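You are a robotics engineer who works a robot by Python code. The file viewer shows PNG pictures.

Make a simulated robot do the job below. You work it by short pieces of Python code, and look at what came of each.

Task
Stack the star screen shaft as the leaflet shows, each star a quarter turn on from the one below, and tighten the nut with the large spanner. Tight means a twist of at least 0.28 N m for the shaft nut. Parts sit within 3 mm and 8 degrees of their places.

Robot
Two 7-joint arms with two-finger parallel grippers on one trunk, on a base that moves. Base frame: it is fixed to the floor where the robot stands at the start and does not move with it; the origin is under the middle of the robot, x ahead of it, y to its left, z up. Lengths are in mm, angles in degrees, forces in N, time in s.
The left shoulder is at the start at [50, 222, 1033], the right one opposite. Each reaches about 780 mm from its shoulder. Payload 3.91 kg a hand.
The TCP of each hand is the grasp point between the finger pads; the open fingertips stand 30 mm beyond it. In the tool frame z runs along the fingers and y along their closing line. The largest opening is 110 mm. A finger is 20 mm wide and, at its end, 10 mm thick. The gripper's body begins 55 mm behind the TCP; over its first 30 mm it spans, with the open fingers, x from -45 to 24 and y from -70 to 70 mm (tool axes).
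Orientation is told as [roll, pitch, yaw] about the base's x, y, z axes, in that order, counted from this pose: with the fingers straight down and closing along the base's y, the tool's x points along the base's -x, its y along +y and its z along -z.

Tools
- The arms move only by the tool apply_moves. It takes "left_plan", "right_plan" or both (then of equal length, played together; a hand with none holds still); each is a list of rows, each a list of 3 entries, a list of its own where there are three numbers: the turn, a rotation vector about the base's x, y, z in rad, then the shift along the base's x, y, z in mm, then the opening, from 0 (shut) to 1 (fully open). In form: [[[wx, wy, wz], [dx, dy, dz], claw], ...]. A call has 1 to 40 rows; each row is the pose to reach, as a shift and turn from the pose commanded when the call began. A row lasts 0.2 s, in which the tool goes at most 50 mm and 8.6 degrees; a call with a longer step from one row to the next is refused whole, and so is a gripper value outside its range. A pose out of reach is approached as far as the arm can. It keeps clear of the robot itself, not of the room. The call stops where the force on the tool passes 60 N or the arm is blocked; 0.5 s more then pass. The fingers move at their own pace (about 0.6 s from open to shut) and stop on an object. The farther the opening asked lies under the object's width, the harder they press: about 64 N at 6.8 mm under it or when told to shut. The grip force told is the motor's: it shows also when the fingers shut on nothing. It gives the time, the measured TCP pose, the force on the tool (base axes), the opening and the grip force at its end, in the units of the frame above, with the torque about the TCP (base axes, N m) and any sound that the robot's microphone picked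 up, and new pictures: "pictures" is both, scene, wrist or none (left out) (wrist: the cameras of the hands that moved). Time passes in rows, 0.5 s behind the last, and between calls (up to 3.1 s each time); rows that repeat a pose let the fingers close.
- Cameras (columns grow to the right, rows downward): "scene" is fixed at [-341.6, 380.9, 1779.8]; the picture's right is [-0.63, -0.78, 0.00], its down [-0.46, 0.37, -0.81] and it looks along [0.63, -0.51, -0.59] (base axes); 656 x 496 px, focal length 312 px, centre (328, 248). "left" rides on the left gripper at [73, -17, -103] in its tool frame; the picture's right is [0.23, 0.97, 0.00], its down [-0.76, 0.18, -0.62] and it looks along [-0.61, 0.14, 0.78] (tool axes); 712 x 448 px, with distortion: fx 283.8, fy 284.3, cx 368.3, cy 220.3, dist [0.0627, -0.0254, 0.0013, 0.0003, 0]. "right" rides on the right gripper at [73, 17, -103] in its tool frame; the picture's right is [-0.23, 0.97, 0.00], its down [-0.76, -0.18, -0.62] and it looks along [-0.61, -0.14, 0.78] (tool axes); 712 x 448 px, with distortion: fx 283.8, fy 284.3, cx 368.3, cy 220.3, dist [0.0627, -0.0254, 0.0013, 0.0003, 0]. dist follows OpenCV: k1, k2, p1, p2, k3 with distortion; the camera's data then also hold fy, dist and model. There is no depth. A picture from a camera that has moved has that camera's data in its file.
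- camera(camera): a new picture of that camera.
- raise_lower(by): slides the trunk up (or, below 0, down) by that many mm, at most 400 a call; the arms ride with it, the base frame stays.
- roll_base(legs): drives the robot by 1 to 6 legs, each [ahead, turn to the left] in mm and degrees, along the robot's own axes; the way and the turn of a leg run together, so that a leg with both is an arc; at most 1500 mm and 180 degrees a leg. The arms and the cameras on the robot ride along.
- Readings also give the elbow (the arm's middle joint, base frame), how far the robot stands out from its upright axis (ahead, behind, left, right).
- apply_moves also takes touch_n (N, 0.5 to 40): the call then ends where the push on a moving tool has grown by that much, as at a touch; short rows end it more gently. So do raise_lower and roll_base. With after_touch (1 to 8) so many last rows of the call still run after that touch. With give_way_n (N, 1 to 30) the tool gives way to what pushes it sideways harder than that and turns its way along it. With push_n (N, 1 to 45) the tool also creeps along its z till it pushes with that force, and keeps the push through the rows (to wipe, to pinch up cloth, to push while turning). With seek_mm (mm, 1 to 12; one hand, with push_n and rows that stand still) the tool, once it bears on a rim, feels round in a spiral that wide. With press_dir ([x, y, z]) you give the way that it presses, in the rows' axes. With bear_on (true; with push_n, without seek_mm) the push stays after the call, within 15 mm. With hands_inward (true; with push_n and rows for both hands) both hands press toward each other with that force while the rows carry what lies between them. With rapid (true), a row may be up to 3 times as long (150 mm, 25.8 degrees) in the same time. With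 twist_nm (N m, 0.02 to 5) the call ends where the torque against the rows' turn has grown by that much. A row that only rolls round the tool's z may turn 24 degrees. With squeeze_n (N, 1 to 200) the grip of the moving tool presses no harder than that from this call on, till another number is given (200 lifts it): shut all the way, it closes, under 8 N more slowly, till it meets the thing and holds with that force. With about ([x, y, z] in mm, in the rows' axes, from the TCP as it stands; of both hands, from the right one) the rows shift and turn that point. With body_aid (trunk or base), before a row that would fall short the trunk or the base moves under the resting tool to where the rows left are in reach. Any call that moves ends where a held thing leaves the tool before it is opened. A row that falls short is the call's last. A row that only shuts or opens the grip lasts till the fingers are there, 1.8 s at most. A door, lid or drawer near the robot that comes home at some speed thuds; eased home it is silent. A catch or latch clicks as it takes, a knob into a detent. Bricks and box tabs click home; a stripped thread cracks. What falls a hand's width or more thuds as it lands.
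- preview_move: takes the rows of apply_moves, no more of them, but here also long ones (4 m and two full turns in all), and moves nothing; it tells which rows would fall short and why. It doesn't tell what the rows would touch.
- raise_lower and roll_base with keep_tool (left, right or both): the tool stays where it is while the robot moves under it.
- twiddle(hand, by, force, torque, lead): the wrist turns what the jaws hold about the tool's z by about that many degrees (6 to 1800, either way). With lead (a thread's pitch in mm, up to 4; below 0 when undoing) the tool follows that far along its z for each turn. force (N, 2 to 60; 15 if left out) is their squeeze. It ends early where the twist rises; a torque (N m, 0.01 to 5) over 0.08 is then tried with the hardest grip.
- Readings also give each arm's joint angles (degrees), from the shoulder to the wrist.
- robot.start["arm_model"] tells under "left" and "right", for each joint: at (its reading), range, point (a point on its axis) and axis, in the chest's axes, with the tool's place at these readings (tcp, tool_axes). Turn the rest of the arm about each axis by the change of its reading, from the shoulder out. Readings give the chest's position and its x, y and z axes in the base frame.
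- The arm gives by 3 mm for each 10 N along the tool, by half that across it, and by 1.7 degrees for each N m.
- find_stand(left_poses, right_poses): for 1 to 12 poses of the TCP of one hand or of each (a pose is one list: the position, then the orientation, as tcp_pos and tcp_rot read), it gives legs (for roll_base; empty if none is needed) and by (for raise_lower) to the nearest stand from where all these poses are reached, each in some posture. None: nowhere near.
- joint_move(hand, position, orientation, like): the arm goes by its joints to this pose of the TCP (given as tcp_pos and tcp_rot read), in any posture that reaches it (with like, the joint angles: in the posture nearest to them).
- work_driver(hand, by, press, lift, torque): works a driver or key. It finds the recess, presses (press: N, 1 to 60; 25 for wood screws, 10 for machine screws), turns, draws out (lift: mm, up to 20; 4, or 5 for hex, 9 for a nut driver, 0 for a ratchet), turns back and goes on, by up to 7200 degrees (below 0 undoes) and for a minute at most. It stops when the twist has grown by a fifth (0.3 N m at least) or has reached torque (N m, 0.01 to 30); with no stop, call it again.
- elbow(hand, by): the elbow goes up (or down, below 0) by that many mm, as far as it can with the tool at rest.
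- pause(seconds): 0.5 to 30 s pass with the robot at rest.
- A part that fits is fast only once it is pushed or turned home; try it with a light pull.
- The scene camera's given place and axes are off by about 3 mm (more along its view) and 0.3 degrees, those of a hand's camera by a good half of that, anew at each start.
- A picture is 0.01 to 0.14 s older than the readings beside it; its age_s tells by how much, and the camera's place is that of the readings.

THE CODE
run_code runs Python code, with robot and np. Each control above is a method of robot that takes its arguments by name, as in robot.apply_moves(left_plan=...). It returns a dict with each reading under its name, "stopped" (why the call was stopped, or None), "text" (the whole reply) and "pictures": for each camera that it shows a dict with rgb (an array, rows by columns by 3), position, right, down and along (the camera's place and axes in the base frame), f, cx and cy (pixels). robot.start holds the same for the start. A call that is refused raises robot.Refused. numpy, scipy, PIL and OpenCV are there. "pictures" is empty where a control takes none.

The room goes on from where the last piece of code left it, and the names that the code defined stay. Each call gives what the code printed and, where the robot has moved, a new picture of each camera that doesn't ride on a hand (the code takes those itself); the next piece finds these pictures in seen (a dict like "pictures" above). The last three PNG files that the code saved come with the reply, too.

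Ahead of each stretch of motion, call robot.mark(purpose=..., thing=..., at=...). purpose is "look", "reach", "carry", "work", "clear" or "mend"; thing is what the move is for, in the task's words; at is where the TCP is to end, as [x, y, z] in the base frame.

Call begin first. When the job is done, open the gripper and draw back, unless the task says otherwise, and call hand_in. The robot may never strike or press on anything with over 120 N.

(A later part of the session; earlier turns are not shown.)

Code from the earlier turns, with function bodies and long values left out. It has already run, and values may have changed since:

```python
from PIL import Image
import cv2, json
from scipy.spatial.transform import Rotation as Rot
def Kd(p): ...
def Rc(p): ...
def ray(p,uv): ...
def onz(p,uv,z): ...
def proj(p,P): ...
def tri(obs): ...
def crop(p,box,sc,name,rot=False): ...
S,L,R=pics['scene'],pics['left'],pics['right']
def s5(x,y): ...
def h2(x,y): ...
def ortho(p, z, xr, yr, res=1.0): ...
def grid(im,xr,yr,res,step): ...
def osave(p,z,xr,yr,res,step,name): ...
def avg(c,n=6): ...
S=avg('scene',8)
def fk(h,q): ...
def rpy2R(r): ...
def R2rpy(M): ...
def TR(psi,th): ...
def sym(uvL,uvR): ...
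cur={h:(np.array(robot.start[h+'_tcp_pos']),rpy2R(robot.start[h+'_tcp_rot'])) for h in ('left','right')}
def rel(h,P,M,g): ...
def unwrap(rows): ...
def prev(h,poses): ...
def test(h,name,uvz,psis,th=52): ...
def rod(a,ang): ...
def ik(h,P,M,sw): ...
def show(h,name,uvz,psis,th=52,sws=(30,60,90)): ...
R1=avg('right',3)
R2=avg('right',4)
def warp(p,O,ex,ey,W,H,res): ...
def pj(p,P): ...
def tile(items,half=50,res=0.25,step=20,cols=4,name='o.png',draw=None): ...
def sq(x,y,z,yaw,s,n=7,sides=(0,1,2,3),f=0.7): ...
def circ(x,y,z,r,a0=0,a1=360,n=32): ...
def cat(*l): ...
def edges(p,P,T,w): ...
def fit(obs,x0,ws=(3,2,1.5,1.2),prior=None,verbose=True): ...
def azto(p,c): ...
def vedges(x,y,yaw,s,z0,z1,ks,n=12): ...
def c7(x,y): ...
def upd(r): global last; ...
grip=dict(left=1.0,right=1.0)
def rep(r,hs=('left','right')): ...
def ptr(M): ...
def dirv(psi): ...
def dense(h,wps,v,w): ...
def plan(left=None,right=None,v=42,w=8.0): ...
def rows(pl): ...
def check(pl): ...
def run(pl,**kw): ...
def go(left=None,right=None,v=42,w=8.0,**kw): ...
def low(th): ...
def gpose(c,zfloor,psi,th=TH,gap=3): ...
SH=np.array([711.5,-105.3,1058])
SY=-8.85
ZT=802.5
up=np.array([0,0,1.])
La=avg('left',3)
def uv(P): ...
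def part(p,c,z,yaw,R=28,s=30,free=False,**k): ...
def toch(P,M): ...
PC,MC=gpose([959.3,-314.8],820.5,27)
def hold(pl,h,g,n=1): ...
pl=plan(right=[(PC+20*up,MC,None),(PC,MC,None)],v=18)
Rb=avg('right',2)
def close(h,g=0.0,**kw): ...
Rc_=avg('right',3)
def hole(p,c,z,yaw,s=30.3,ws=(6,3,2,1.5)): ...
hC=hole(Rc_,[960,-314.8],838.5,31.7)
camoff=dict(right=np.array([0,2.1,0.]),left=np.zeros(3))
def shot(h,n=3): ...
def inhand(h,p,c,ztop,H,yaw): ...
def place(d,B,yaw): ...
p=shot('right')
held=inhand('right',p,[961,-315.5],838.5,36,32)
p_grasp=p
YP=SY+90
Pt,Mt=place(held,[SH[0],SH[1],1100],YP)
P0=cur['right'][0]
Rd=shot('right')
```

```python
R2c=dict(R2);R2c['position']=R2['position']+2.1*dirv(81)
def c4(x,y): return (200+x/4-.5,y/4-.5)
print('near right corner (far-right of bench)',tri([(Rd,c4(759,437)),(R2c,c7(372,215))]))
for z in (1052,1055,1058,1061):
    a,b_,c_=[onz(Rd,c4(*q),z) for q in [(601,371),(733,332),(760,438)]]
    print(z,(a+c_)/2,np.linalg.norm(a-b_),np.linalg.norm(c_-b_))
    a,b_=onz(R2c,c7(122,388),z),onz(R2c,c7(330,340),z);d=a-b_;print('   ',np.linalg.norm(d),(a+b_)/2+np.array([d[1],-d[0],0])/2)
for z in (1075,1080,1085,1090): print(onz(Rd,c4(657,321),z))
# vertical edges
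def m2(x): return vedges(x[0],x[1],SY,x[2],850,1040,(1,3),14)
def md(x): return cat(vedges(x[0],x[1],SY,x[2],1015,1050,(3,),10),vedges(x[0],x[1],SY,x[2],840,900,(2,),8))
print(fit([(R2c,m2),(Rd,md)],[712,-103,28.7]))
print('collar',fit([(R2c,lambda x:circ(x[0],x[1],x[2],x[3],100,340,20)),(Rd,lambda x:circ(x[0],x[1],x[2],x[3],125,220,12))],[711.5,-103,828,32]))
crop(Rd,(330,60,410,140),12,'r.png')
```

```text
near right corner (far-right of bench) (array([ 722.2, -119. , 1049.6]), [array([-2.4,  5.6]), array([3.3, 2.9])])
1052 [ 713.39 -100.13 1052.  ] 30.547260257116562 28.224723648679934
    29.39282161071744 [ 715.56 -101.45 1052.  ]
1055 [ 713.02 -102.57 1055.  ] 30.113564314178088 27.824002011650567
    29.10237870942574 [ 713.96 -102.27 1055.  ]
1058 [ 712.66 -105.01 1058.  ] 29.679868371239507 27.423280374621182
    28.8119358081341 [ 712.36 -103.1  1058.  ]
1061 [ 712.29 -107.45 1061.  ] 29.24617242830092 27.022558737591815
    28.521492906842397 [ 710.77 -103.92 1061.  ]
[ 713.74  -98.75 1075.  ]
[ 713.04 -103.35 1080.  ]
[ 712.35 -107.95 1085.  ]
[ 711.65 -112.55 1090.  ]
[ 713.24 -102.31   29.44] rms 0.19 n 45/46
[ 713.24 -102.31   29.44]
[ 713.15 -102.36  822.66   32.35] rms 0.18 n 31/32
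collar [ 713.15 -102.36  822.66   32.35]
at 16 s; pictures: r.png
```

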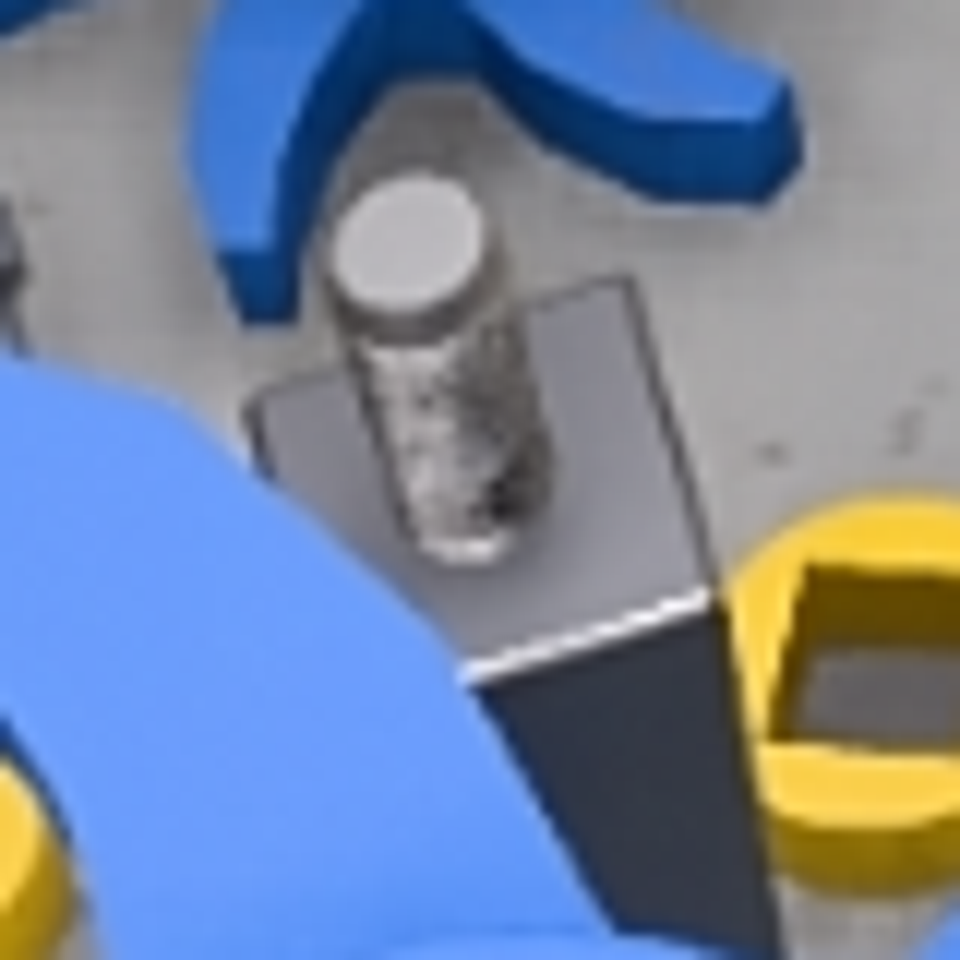

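```python
SH=np.array([713.2,-102.3,1055.]);ZC=822.6
Pa,Mt=place(held,SH+5*up,YP)
r=go(right=[(Pa+40*up-15*dirv(76),Mt,None),(Pa+30*up,Mt,None,14),(Pa,Mt,None,14)],v=35)
Re=shot('right',4)
def overlay(p,Ps,box,sc,name,cols=((255,0,255),(0,255,0),(255,255,0),(255,0,0)),gain=1.0):
    a=(255*(p['rgb']/255.)**gain).astype(np.uint8)
    im=Image.fromarray(a).crop(box);im=np.array(im.resize((im.width*sc,im.height*sc),Image.BICUBIC))
    for P,c in zip(Ps,cols):
        for u,v in pj(p,P): cv2.circle(im,(int(round((u+.5-box[0])*sc-.5)),int(round((v+.5-box[1])*sc-.5))),2,c,-1)
    Image.fromarray(im).save(name)
def heldnow(h,d):
    P,M=cur[h];Mp=M@d['M'];return P+M@d['b'],np.degrees(np.arctan2(Mp[1,0],Mp[0,0])),Mp
def viewhole(h,p,d,name='r.png',gain=0.7):
    B,y,Mp=heldnow(h,d);print('bottom',B,'yaw %.2f'%y,'axis',Mp[:,2].round(4))
    T=B+Mp[:,2]*d['H'];u,v=pj(p,T)[0].astype(int)
    overlay(p,[sq(*T,y,d['s'],5,f=1)[0],sq(*B,y,d['s'],5,f=1)[0],np.vstack([sq(*SH,SY,29.5,7,f=1)[0],circ(SH[0],SH[1],1079,4.8,n=12)[0]])],(u-50,v-48,u+50,v+48),10,name,gain=gain)
viewhole('right',Re,held)
```

```text
9 rows: every row is in reach
t 18.5 stopped: None | base [324.4, -46.8, -8.7] chest [323.9, -48.2, 1132.2]
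  right [709.7, -117.7, 1104.4] psi/th/roll [76.1 54.9  0.1] F [-0.3, 0.7, -1.1] T [-0.04, 0.06, -0.01] w 54.5 g 63.5 
    q [113.5, 46.5, -101.3, 116.4, -49.4, 37.1, -29.2] el [504.6, -507.0, 1217.5]
  >> right joints allow a turn about the tool's z of: [260.0, -160.0]
bottom [ 713.46 -102.67 1059.37] yaw 81.19 axis [-0.  0.  1.]
at 19 s; pictures: scene, r.png
```

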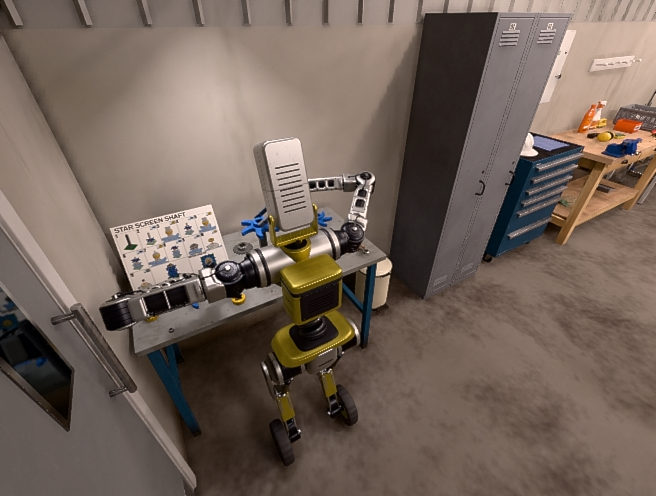

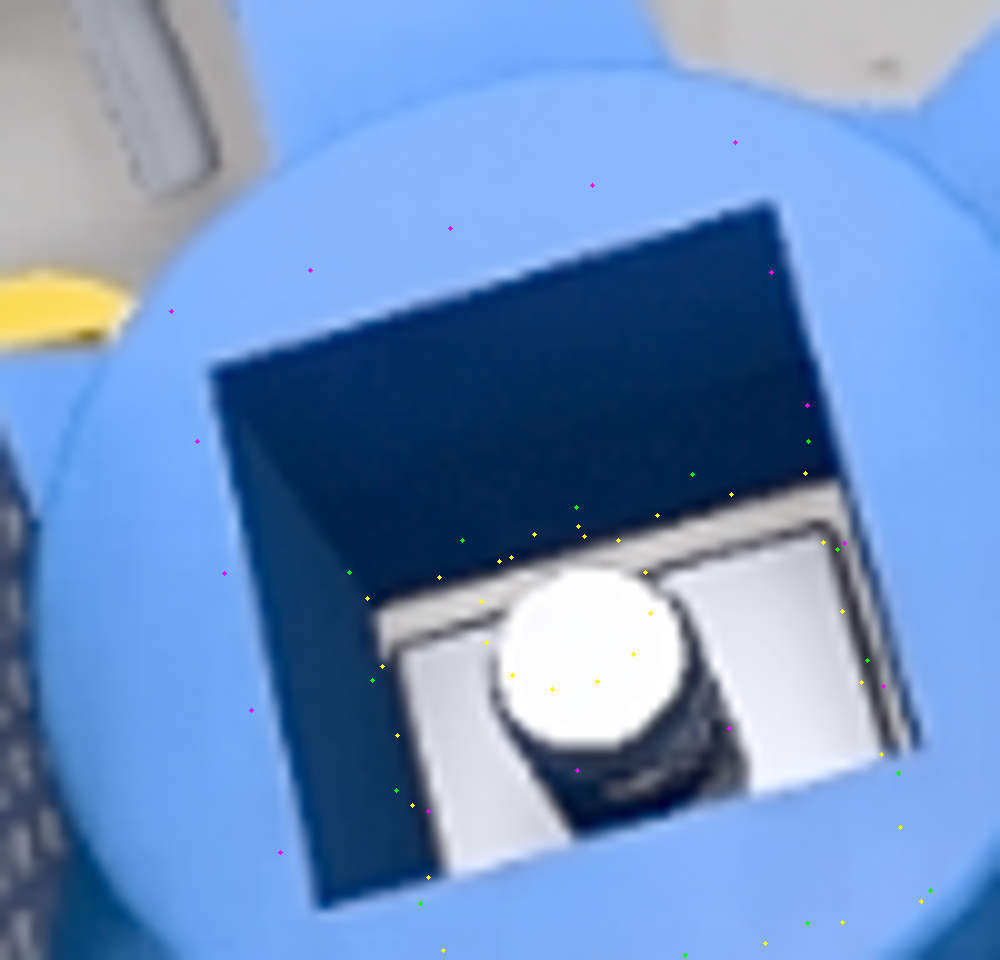

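```python
for p in (p_grasp,Rd,Re):
    P,M=p['tcp'];print((p['position']-P)@M,(Rc(p)@M).round(4)[2],p['age_s'])
q=robot.camera(camera='right');print({k:v for k,v in q.items() if k!='pictures'},q['pictures']['right']['position'],Re['position'])
```

```text
[  74.33   17.17 -103.07] [-0.61 -0.14  0.78] 0.035
[  71.17   18.43 -103.2 ] [-0.61 -0.14  0.78] 0.032
[  71.42   18.78 -105.12] [-0.61 -0.14  0.78] 0.055
{'stopped': None, 'text': 'taken', 'taken': ''} [ 715.  -165.3 1223.3] [ 717.04 -165.8  1223.3 ]
at 19 s; pictures: none, as the robot has not moved
```

```python
NOM=dict(right=np.array([73,17,-103.]),left=np.array([73,-17,-103.]))
def onorm(M): u,s,vt=np.linalg.svd(M);return u@vt
RCT=dict(right=onorm(sum(Rc(p)@p['tcp'][1] for p in (p_grasp,Rd,Re))))
Fm=np.diag([1,-1,1.]);RCT['left']=np.diag([-1,1,1.])@RCT['right']@Fm
print(RCT['right'].tolist(),Rc(La)@cur['left'][1]-RCT['left'])
def settcp(h,p):
    M=Rc(p).T@RCT[h];p['tcp']=(np.array(p['position'])-M@NOM[h],M)
for p in (p_grasp,Rd,Re):
    p['position']=p['position']-p['tcp'][1]@camoff['right'];o=p['tcp'][0];settcp('right',p);print(o,p['tcp'][0])
def shot(h,n=3):
    robot.camera(camera=h)
    p=avg(h,n);settcp(h,p);print('cam-tcp minus reading',p['tcp'][0]-cur[h][0]);cur[h]=p['tcp'];return p
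cur['right']=p_grasp['tcp'];held=inhand('right',p_grasp,[960,-313.6],838.5,36,32)
cur['right']=Re['tcp'];Re=shot('right',4)
viewhole('right',Re,held)
B,y,Mp=heldnow('right',held)
hole(Re,B,B[2]+36,y)
def shaftfit(p,sides,f=(-.85,.85)):
    def m(x):
        P,T=sq(x[0],x[1],SH[2]-0.7,x[2],29.6,12,sides,.88)
        return P,T
    return m
def mm(x):
    P,T=sq(x[0],x[1],SH[2]-0.4,x[2],29.0,20,(0,),.9);k=np.r_[0:4,13:20]
    P2,T2=sq(x[0],x[1],SH[2]-0.4,x[2],29.0,20,(3,),.9)
    return np.vstack([P[k],P2[11:]]),np.vstack([T[k],T2[11:]])
# dark chamfer line: pick points by hand
bx=(pj(Re,B+36*up)[0].astype(int)-[50,48]);print(bx)
print(fit([(Re,lambda x:circ(x[0],x[1],1079,x[2],n=24))],[SH[0],SH[1],5.0],ws=(5,3,2)))
```

```text
[[-0.226714743883491, 0.9739610947049762, 0.0004592460426957047], [-0.7608605410469255, -0.17681565312696604, -0.6243616435104453], [-0.6080227479162462, -0.14190141229166553, 0.781135280989156]] [[ 0. -0. -0.]
 [-0.  0.  0.]
 [ 0.  0.  0.]]
[ 947.2 -322.5  847.5] [ 946.87 -320.64  848.55]
[ 680.3 -225.4 1145.7] [ 679.3  -226.39 1144.33]
[ 709.7 -117.7 1104.4] [ 708.73 -120.04 1104.39]
[ 960.12 -313.55   32.1    30.26] rms 0.10 n 52/52
bottom in tool [-29.05  -0.35  38.76] dyaw 5.149813082871926
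cam-tcp minus reading [0. 0. 0.]
bottom [ 712.03 -105.33 1058.36] yaw 81.34 axis [-0. -0.  1.]
[ 711.97 -105.36   81.35   30.27] rms 0.22 n 52/52
[317 137]
[ 711.27 -104.98    5.22] rms 0.73 n 24/24
[ 711.27 -104.98    5.22]
at 19 s; pictures: r.png
```

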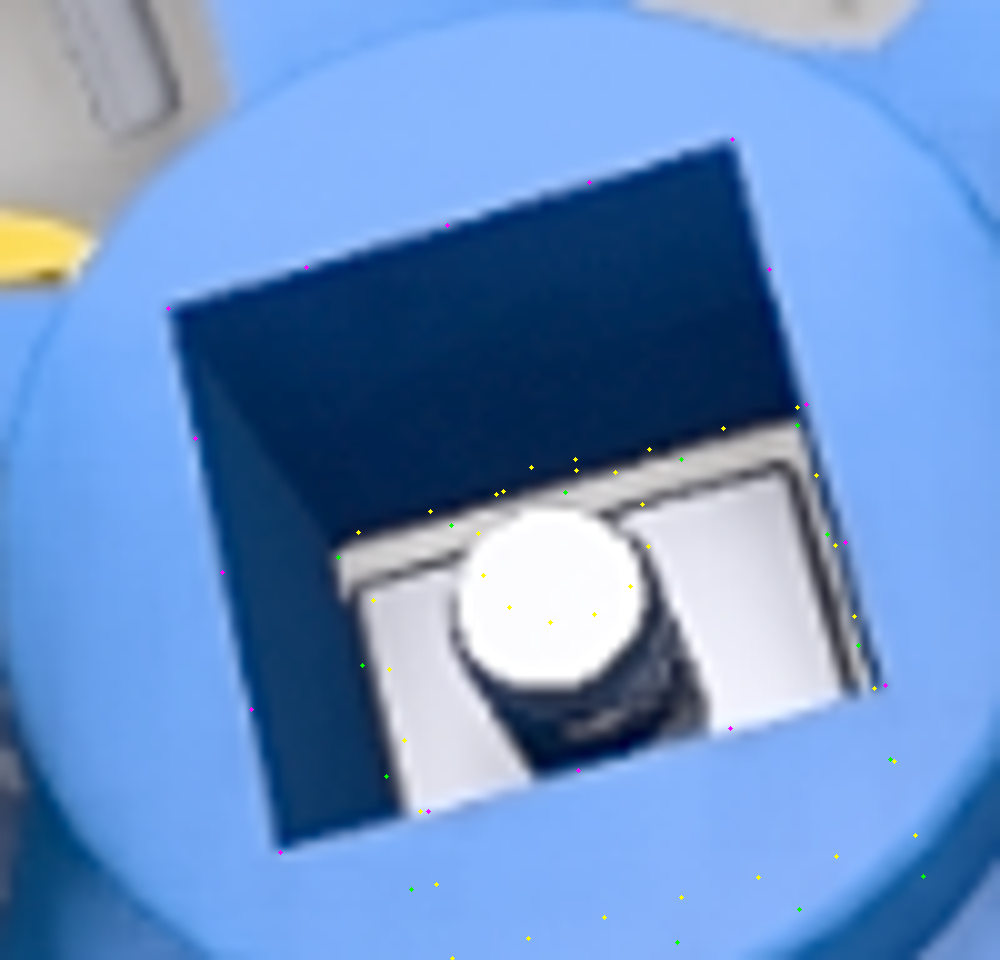

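```python
def c10(x,y): return (bx[0]+x/10-.5,bx[1]+y/10-.5)
for z in (1053,1054.3):
    a,b_,c_=[onz(Re,c10(*q),z) for q in [(346,588),(792,456),(864,690)]]
    d=b_-a;L_=np.linalg.norm(d);n=np.array([d[1],-d[0],0])/L_
    print(z,L_,np.degrees(np.arctan2(d[1],d[0])),(a+b_)/2+n*L_/2,np.degrees(np.arctan2(*(b_-c_)[1::-1])))
a,b_=[onz(Re,c10(*q),B[2]) for q in [(331,548),(798,414)]];d=b_-a;L_=np.linalg.norm(d);n=np.array([d[1],-d[0],0])/L_
print('hole',L_,np.degrees(np.arctan2(d[1],d[0])),(a+b_)/2+n*L_/2)
```

```text
1053 30.31791775444171 -8.081497258867843 [ 711.43 -104.95 1053.  ] 82.88294398199477
1054.3 30.08648326776664 -8.08149725886784 [ 711.46 -105.41 1054.3 ] 82.88294398199491
hole 30.805360700660685 -8.705851840563879 [ 712.02 -104.82 1058.36]
at 19 s; pictures: none, as the robot has not moved
```

```python
def steps(h,ds,yaw=0,g=None,**kw):
    g=grip[h] if g is None else g
    r=robot.apply_moves(**{h+'_plan':[[[0,0,float(np.radians(yaw))],[float(a) for a in d],g] for d in ds]},**kw);upd(r);grip[h]=g;rep(r,(h,));return r
r=steps('right',[(-0.6,-0.35,-z) for z in (0.5,1.5,3,4.5,6,8,11,15,20,25,30,35,40)],touch_n=8)
Rf=shot('right');viewhole('right',Rf,held)
```

```text
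t 20.0 stopped: stopped in row 5 (right hand): the force on the tool changed by as much as was asked; the commanded pose now lies on the row's line, as far along as the tool got | base [324.4, -46.8, -8.7] chest [323.9, -48.2, 1132.0]
  right [709.7, -119.8, 1104.4] psi/th/roll [76.3 54.8 -0.1] F [-1.8, -1.5, -1.4] T [-0.09, 0.06, 0.04] w 54.5 g 63.7 
    q [113.4, 46.6, -101.2, 116.3, -49.5, 37.3, -29.2] el [505.6, -506.8, 1214.8]
  >> right joints allow a turn about the tool's z of: [260.0, -160.0]
  >> stopped in row 5 (right hand): the force on the tool changed by as much as was asked; the commanded pose now lies on the row's line, as far along as the tool got
cam-tcp minus reading [-0.17  0.18 -0.17]
bottom [ 712.79 -104.98 1058.17] yaw 81.29 axis [0. 0. 1.]
at 20 s; pictures: scene, r.png
```

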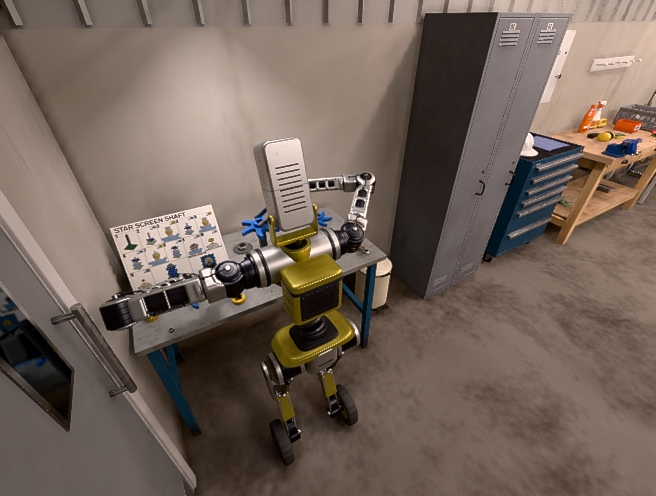

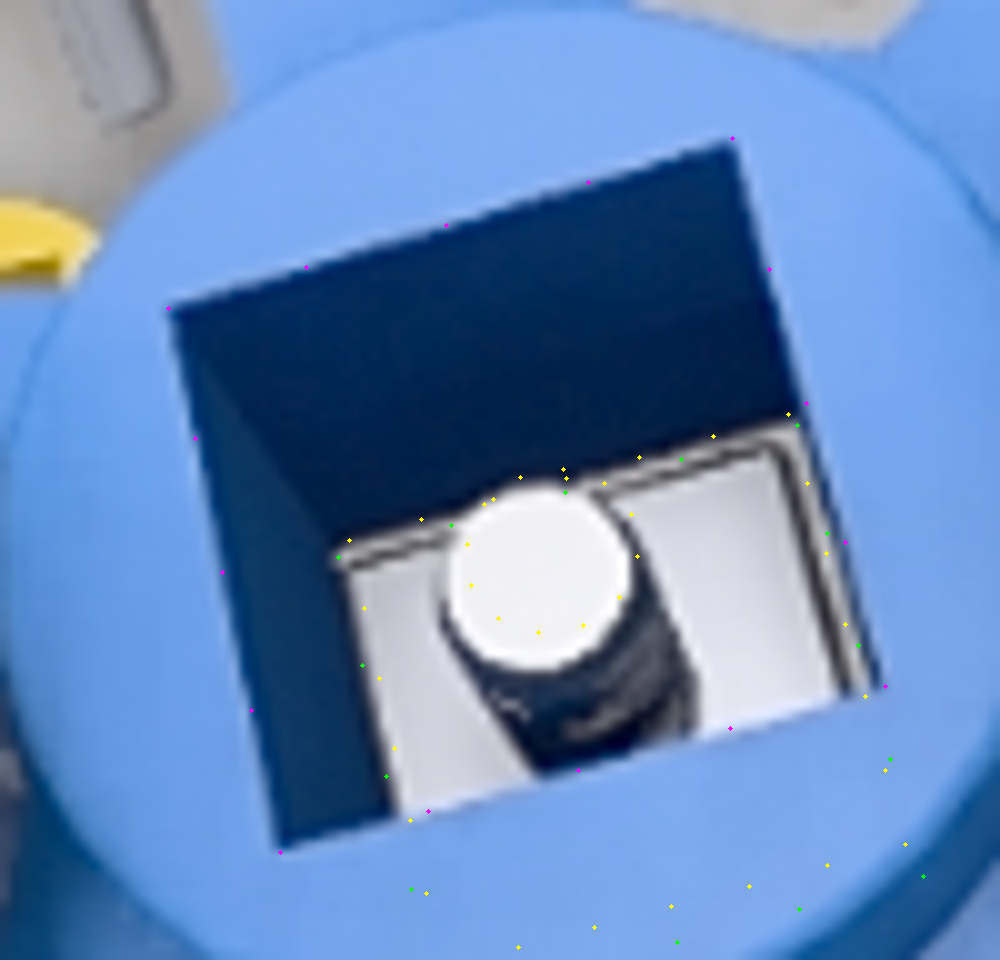

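```python
r=steps('right',[(-1.4,-0.2,0.5),(-1.4,-0.2,0)]+[(-1.4,-0.2,-z) for z in (1,2,3.5,5.5,8,11,15,20,25,30,35,40)],touch_n=8)
Rf=shot('right');viewhole('right',Rf,held)
```

```text
t 21.9 stopped: stopped in row 7 (right hand): the force on the tool changed by as much as was asked; the commanded pose now lies on the row's line, as far along as the tool got | base [324.4, -46.8, -8.7] chest [323.8, -48.3, 1132.1]
  right [706.7, -118.5, 1103.5] psi/th/roll [76.4 54.8 -0.1] F [-2.4, -1.9, -0.7] T [-0.11, 0.05, 0.02] w 54.5 g 63.8 
    q [113.5, 46.7, -101.2, 116.7, -49.8, 37.1, -28.8] el [507.0, -506.7, 1217.2]
  >> right joints allow a turn about the tool's z of: [260.0, -160.0]
  >> stopped in row 7 (right hand): the force on the tool changed by as much as was asked; the commanded pose now lies on the row's line, as far along as the tool got
cam-tcp minus reading [ 1.9  -0.18 -0.59]
bottom [ 711.85 -104.06 1056.84] yaw 81.35 axis [0. 0. 1.]
at 22 s; pictures: scene, r.png
```

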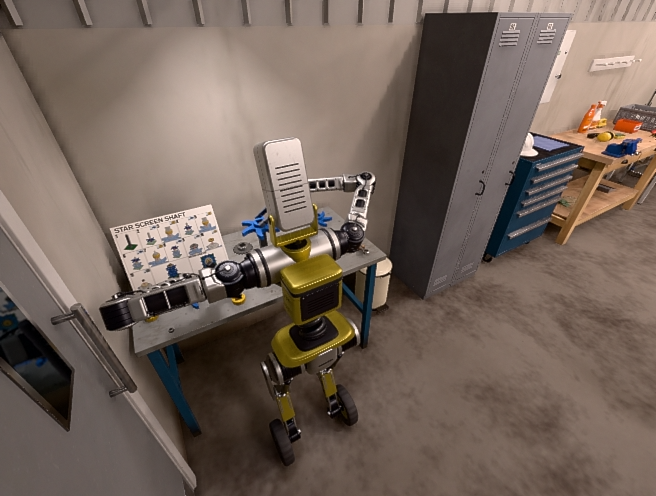

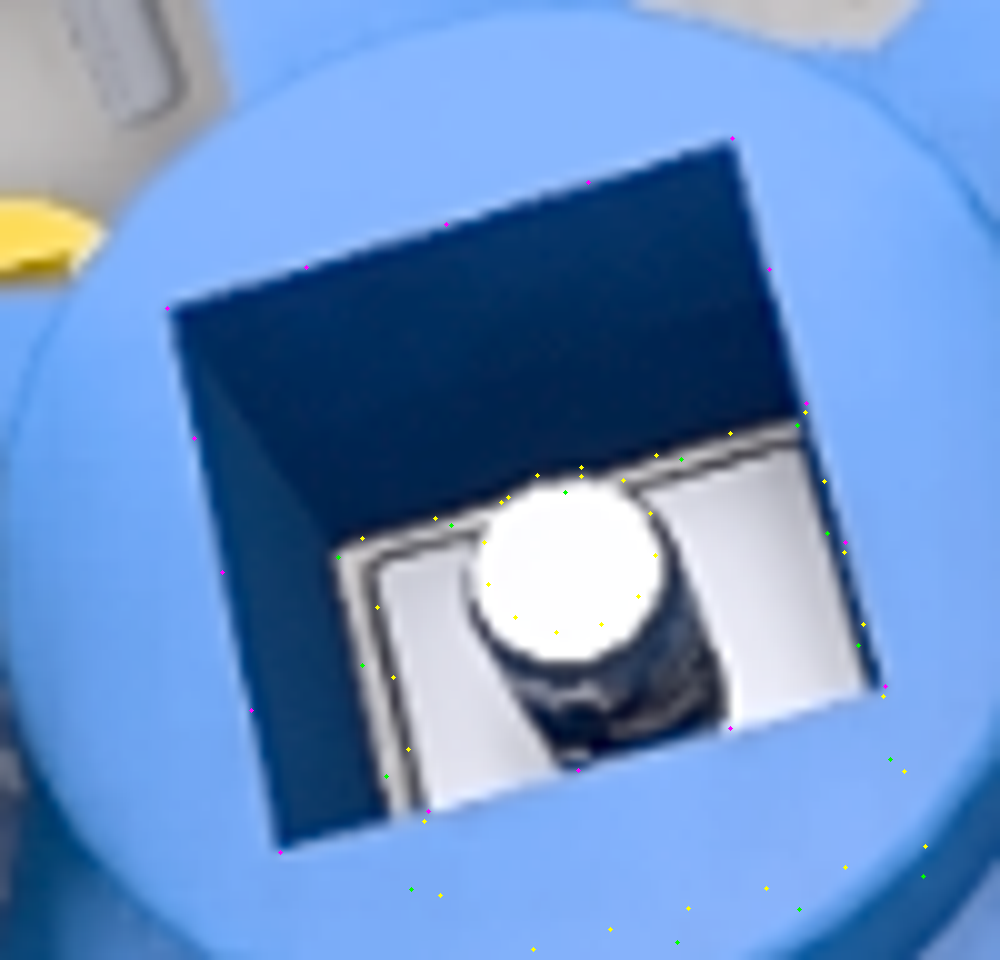

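```python
r=steps('right',[(0.7,-0.6,0.3)]+[(0.7,-0.6,-z) for z in (0.7,2,3.5,5.5,8,11,15,20,25,30,35,40)],touch_n=12)
Rf=shot('right');viewhole('right',Rf,held)
```

```text
t 23.7 stopped: stopped in row 6 (right hand): the force on the tool changed by as much as was asked; the commanded pose now lies on the row's line, as far along as the tool got | base [324.4, -46.8, -8.7] chest [323.9, -48.5, 1132.0]
  right [709.0, -120.9, 1101.9] psi/th/roll [76.1 54.6  0.2] F [0.1, -4.0, -1.9] T [-0.21, 0.04, 0.05] w 54.6 g 64.0 
    q [113.3, 46.7, -101.1, 116.6, -50.2, 37.3, -28.7] el [503.6, -504.6, 1213.4]
  >> right joints allow a turn about the tool's z of: [260.0, -160.0]
  >> stopped in row 6 (right hand): the force on the tool changed by as much as was asked; the commanded pose now lies on the row's line, as far along as the tool got
cam-tcp minus reading [ 0.56  1.22 -0.75]
bottom [ 712.94 -105.12 1055.08] yaw 81.14 axis [-0.  0.  1.]
at 24 s; pictures: scene, r.png
```

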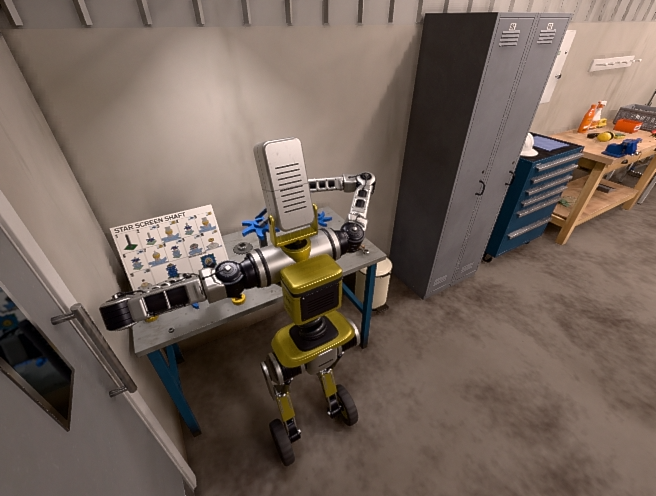

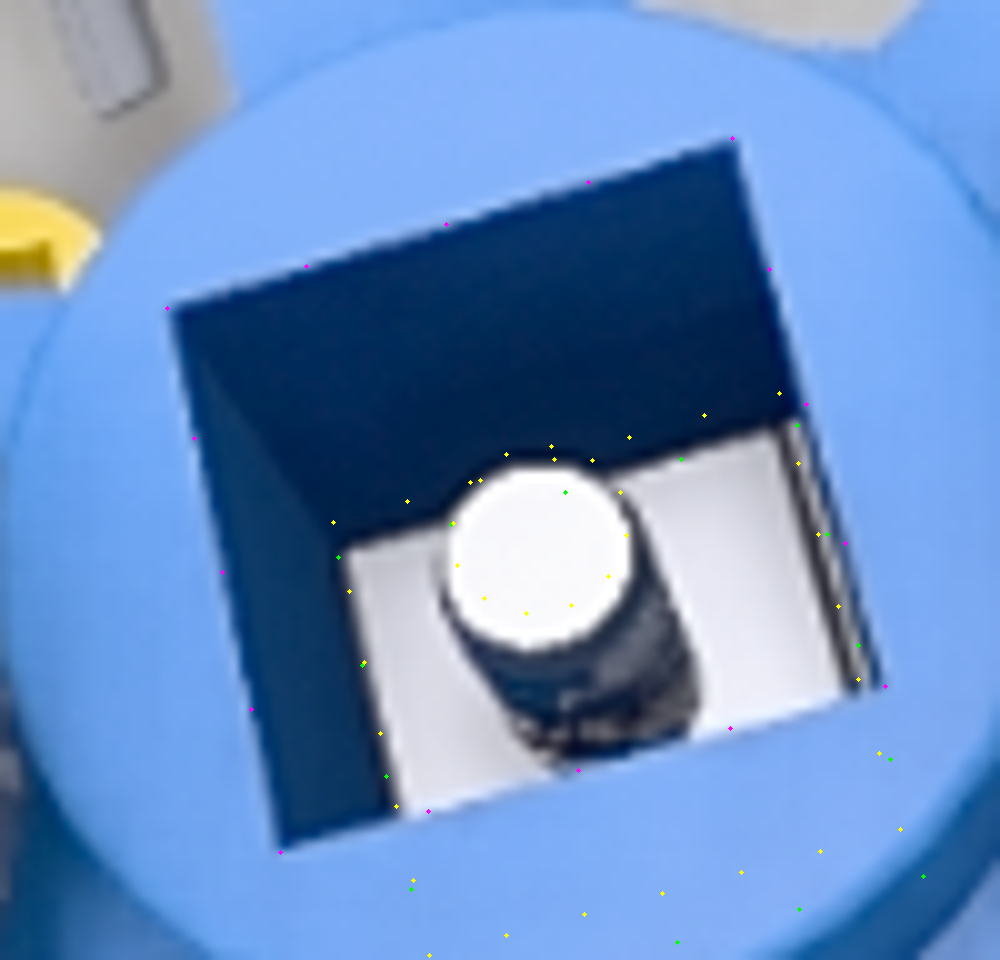

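```python
r=steps('right',[(-0.2,-0.6,-z) for z in (1,3,6,10,15,20,25,30,35,40,45,50)],touch_n=12)
Rf=shot('right');print(heldnow('right',held)[:2]);crop(Rf,(200,0,560,290),3,'r.png')
```

```text
t 26.5 stopped: None | base [324.4, -46.8, -8.7] chest [324.2, -48.2, 1132.2]
  right [709.5, -120.2, 1052.6] psi/th/roll [76.1 55.2  0.1] F [1.1, -1.7, -0.1] T [-0.16, -0.02, 0.03] w 54.6 g 63.6 
    q [107.5, 47.3, -104.3, 118.8, -55.1, 31.6, -30.9] el [511.8, -511.7, 1193.5]
  >> right joints allow a turn about the tool's z of: [280.0, -150.0]
cam-tcp minus reading [-1.19  0.29 -0.01]
(array([ 711.67, -105.01, 1006.62]), np.float64(81.15742485781819))
at 27 s; pictures: scene, r.png
```

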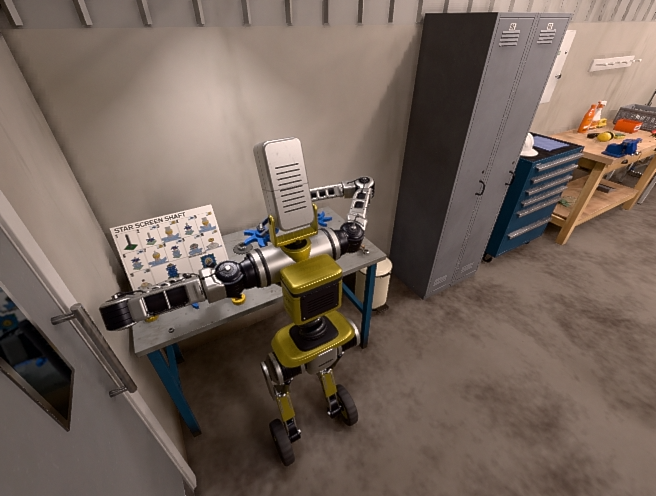

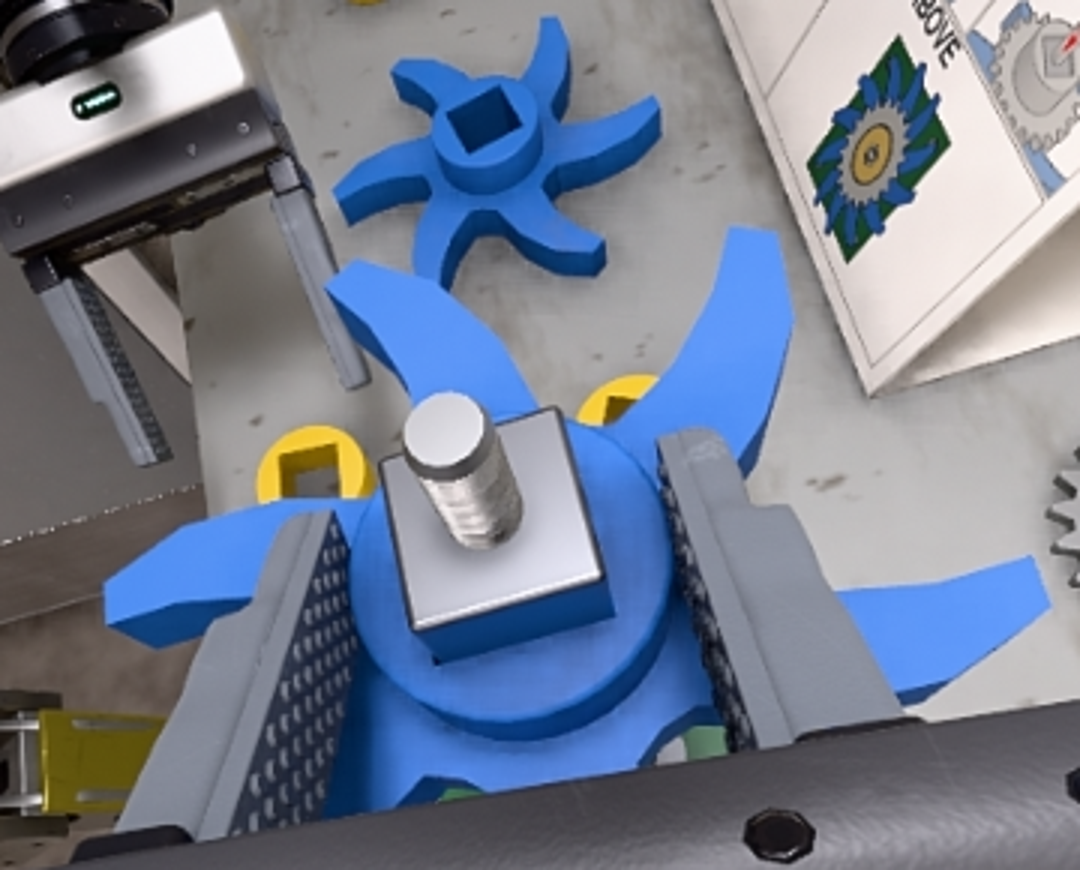

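```python
zs=list(np.linspace(6,178,30))+[181,183,185,187,189]
print(robot.preview_move(right_plan=[[[0,0,0],[0,-0.3,-float(z)],0] for z in zs])['text'])
r=steps('right',[(0,-0.3,-z) for z in zs],touch_n=12)
Rf=shot('right');print(heldnow('right',held)[:2]);crop(Rf,(0,0,712,330),2,'r.png')
Lf=shot('left');crop(Lf,(0,0,712,330),2,'l.png')
```

```text
every row is in reach
t 34.8 stopped: stopped in row 33 (right hand): the force on the tool changed by as much as was asked; the commanded pose now lies on the row's line, as far along as the tool got | base [324.4, -46.7, -8.7] chest [324.8, -48.2, 1134.9]
  right [708.3, -119.8, 877.9] psi/th/roll [76.2 55.2  0. ] F [-0.5, -0.5, 1.0] T [-0.08, 0.04, 0.02] w 54.6 g 64.3 
    q [82.9, 43.3, -111.3, 111.2, -65.7, 17.2, -45.8] el [532.5, -502.4, 1099.9]
  >> right joints allow a turn about the tool's z of: [330.0, -130.0]
  >> stopped in row 33 (right hand): the force on the tool changed by as much as was asked; the commanded pose now lies on the row's line, as far along as the tool got
cam-tcp minus reading [-0.26 -0.42 -0.85]
(array([ 711.38, -105.34,  831.07]), np.float64(81.33596810159452))
cam-tcp minus reading [-2.29  1.48  0.87]
at 35 s; pictures: scene, r.png, l.png
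```

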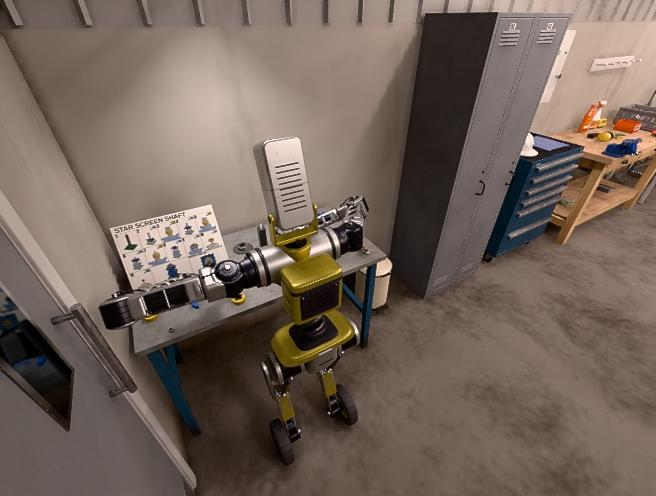

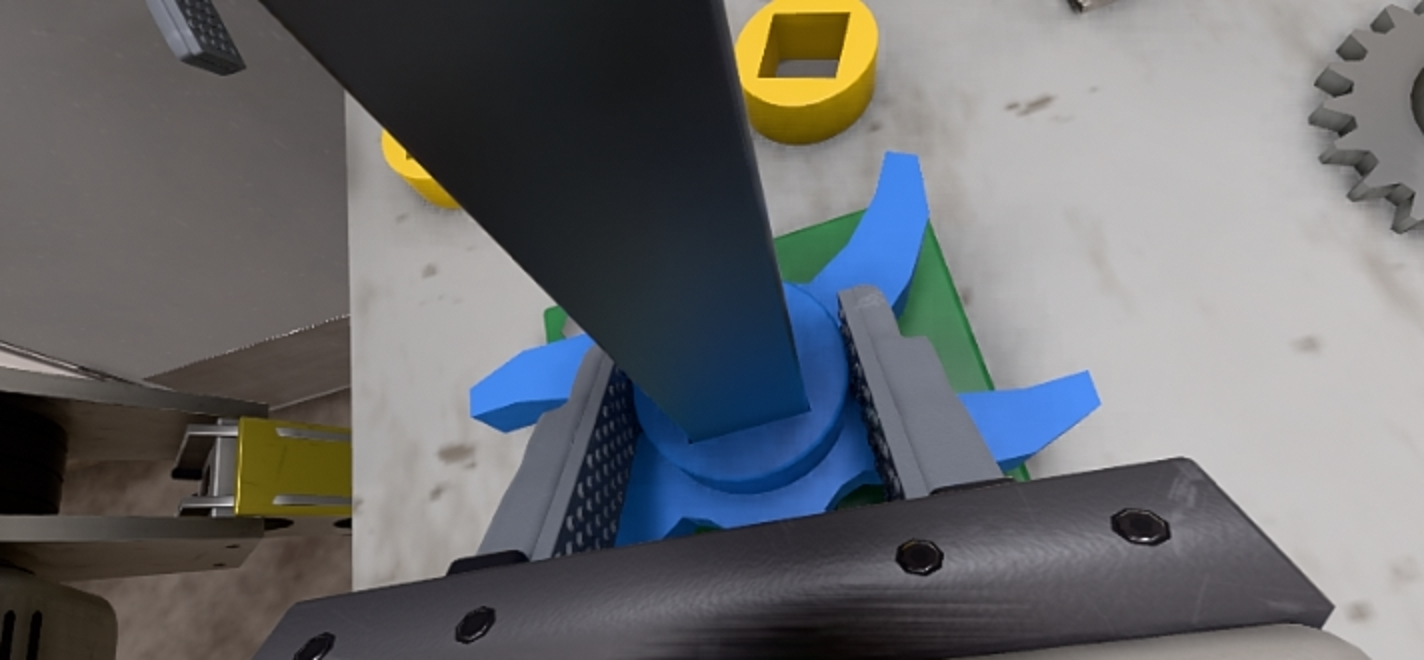

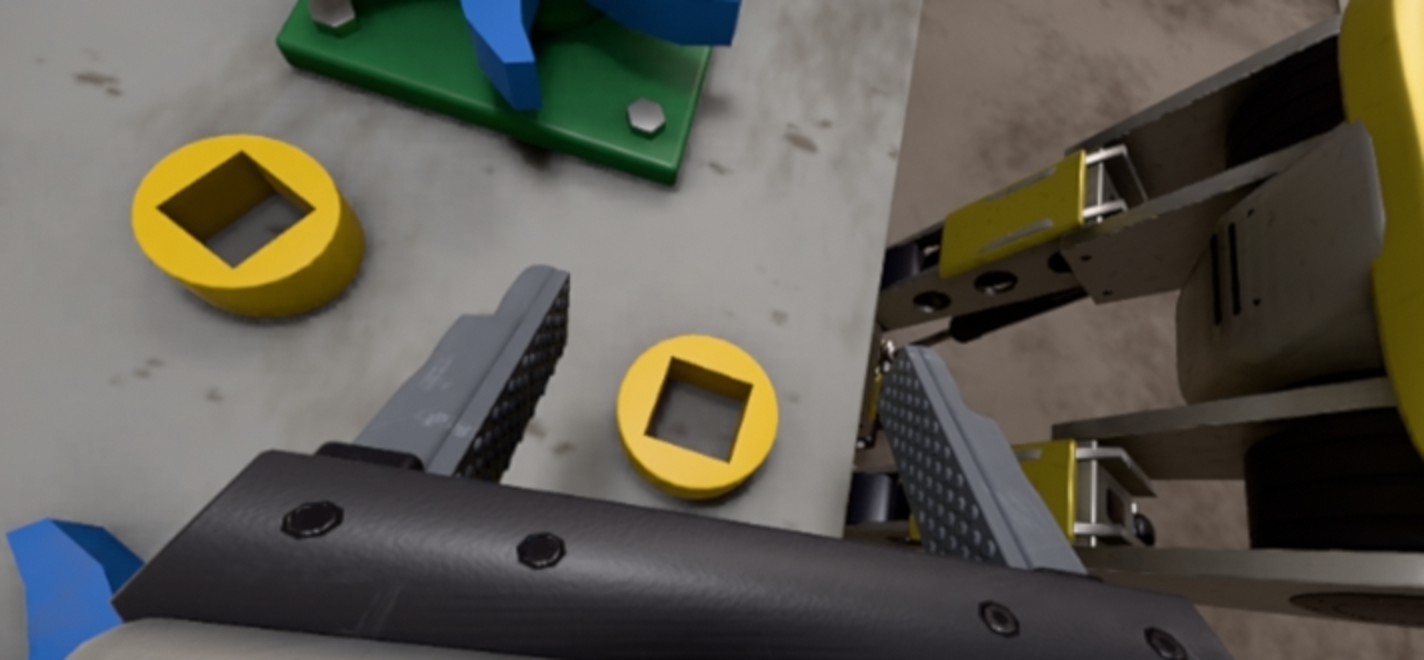

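```python
print('locker corner',uv(onz(R,h2(255,287),0)),uv(onz(S,(424,298),0)))
SH=np.array([711.6,-105.1,1056.3])
print('collar',fit([(R2,lambda x:circ(SH[0],SH[1],x[0],x[1],100,340,20)),(R1,lambda x:circ(SH[0],SH[1],x[0],x[1],100,260,20)),(Rd,lambda x:circ(SH[0],SH[1],x[0],x[1],125,220,12))],[828,32]))
f1=part(Lf,[633,81],820.5,-13.7)
Ps1,Ms1=gpose(f1,ZT,-95)
PB,MB=gpose([666.3,-372.5],820.5,40)
P0,M0=cur['right']
print(prev('right',[(P0-70*dirv(76)+25*up,M0),(PB+55*up-10*dirv(40),MB),(PB,MB),(PB+300*up,MB),gpose(SH,1110,78),gpose(SH,900,78)]))
```

```text
locker corner [  728. -1193.     0.] [  740. -1214.     0.]
[828.32  32.4 ] rms 0.35 n 51/52
collar [828.32  32.4 ]
[634.26  82.1   27.88 -13.66  30.52] rms 0.11 n 84/84
every row is in reach
at 35 s; pictures: scene
```

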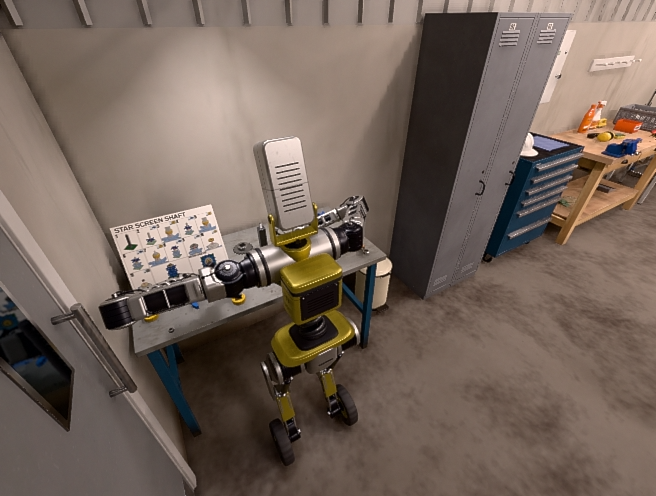

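```python
print(cur['left'][0],Ps1)
robot.mark(purpose='clear',thing='first star',at=(P0-70*dirv(76)+25*up).round().tolist())
r=close('right',0.75)
robot.mark(purpose='reach',thing='first spacer',at=Ps1.round().tolist())
cur['left']=Lf['tcp'];Ps1[2]=cur['left'][0][2]-55
r=go(right=[(P0-60*dirv(76)+22*up,M0,None,25),(PB+55*up-10*dirv(40),MB,None)],left=[(Ps1+20*up,Ms1,None),(Ps1,Ms1,None)],v=38)
Lg=shot('left');Rg=shot('right')
part(Lg,f1,820.5,-13.7)
crop(Lg,(0,0,712,330),2,'l.png');crop(Rg,(0,0,712,330),2,'r.png')
```

```text
[632.91 106.08 887.37] [635.48  96.05 830.9 ]
t 35.4 stopped: None | base [324.4, -46.8, -8.7] chest [324.9, -48.3, 1135.0]
  right [708.9, -120.0, 877.7] psi/th/roll [76.2 55.1 -0.1] F [0.0, -0.3, -0.2] T [-0.02, 0.01, -0.02] w 82.6 g 0.0 
    q [83.0, 43.0, -111.3, 111.1, -65.7, 17.2, -45.7] el [533.7, -497.9, 1100.5]
  >> left_mean force: [-0.07, -0.39, 0.04]
  >> right_mean force: [0.02, -0.06, 0.2]
  >> right joints allow a turn about the tool's z of: [330.0, -130.0]
11 rows: every row is in reach
t 37.9 stopped: None | base [324.4, -46.8, -8.7] chest [325.5, -47.7, 1138.4]
  left [636.2, 93.9, 832.2] psi/th/roll [-95.   54.9  -0. ] F [-0.7, -0.3, 0.3] T [0.0, 0.01, 0.02] w 83.9 g 0.0 
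    q [77.2, 79.8, -120.9, 121.0, -39.3, 28.7, -99.4] el [518.7, 442.4, 1113.5]
  right [648.4, -386.8, 902.3] psi/th/roll [40.1 55.1 -0.1] F [0.3, -0.1, 0.0] T [-0.01, -0.01, -0.01] w 82.6 g 0.0 
    q [91.1, 96.6, -118.9, 123.8, -58.0, 20.3, -57.4] el [273.9, -564.6, 1129.4]
  >> left joints allow a turn about the tool's z of: [80.0, -280.0]
  >> right joints allow a turn about the tool's z of: [240.0, -120.0]
cam-tcp minus reading [ 0.33  0.34 -0.59]
cam-tcp minus reading [-1.56 -1.36 -0.66]
[636.05  80.54  27.74 -13.78  30.62] rms 0.14 n 84/84
at 38 s; pictures: scene, l.png, r.png
```

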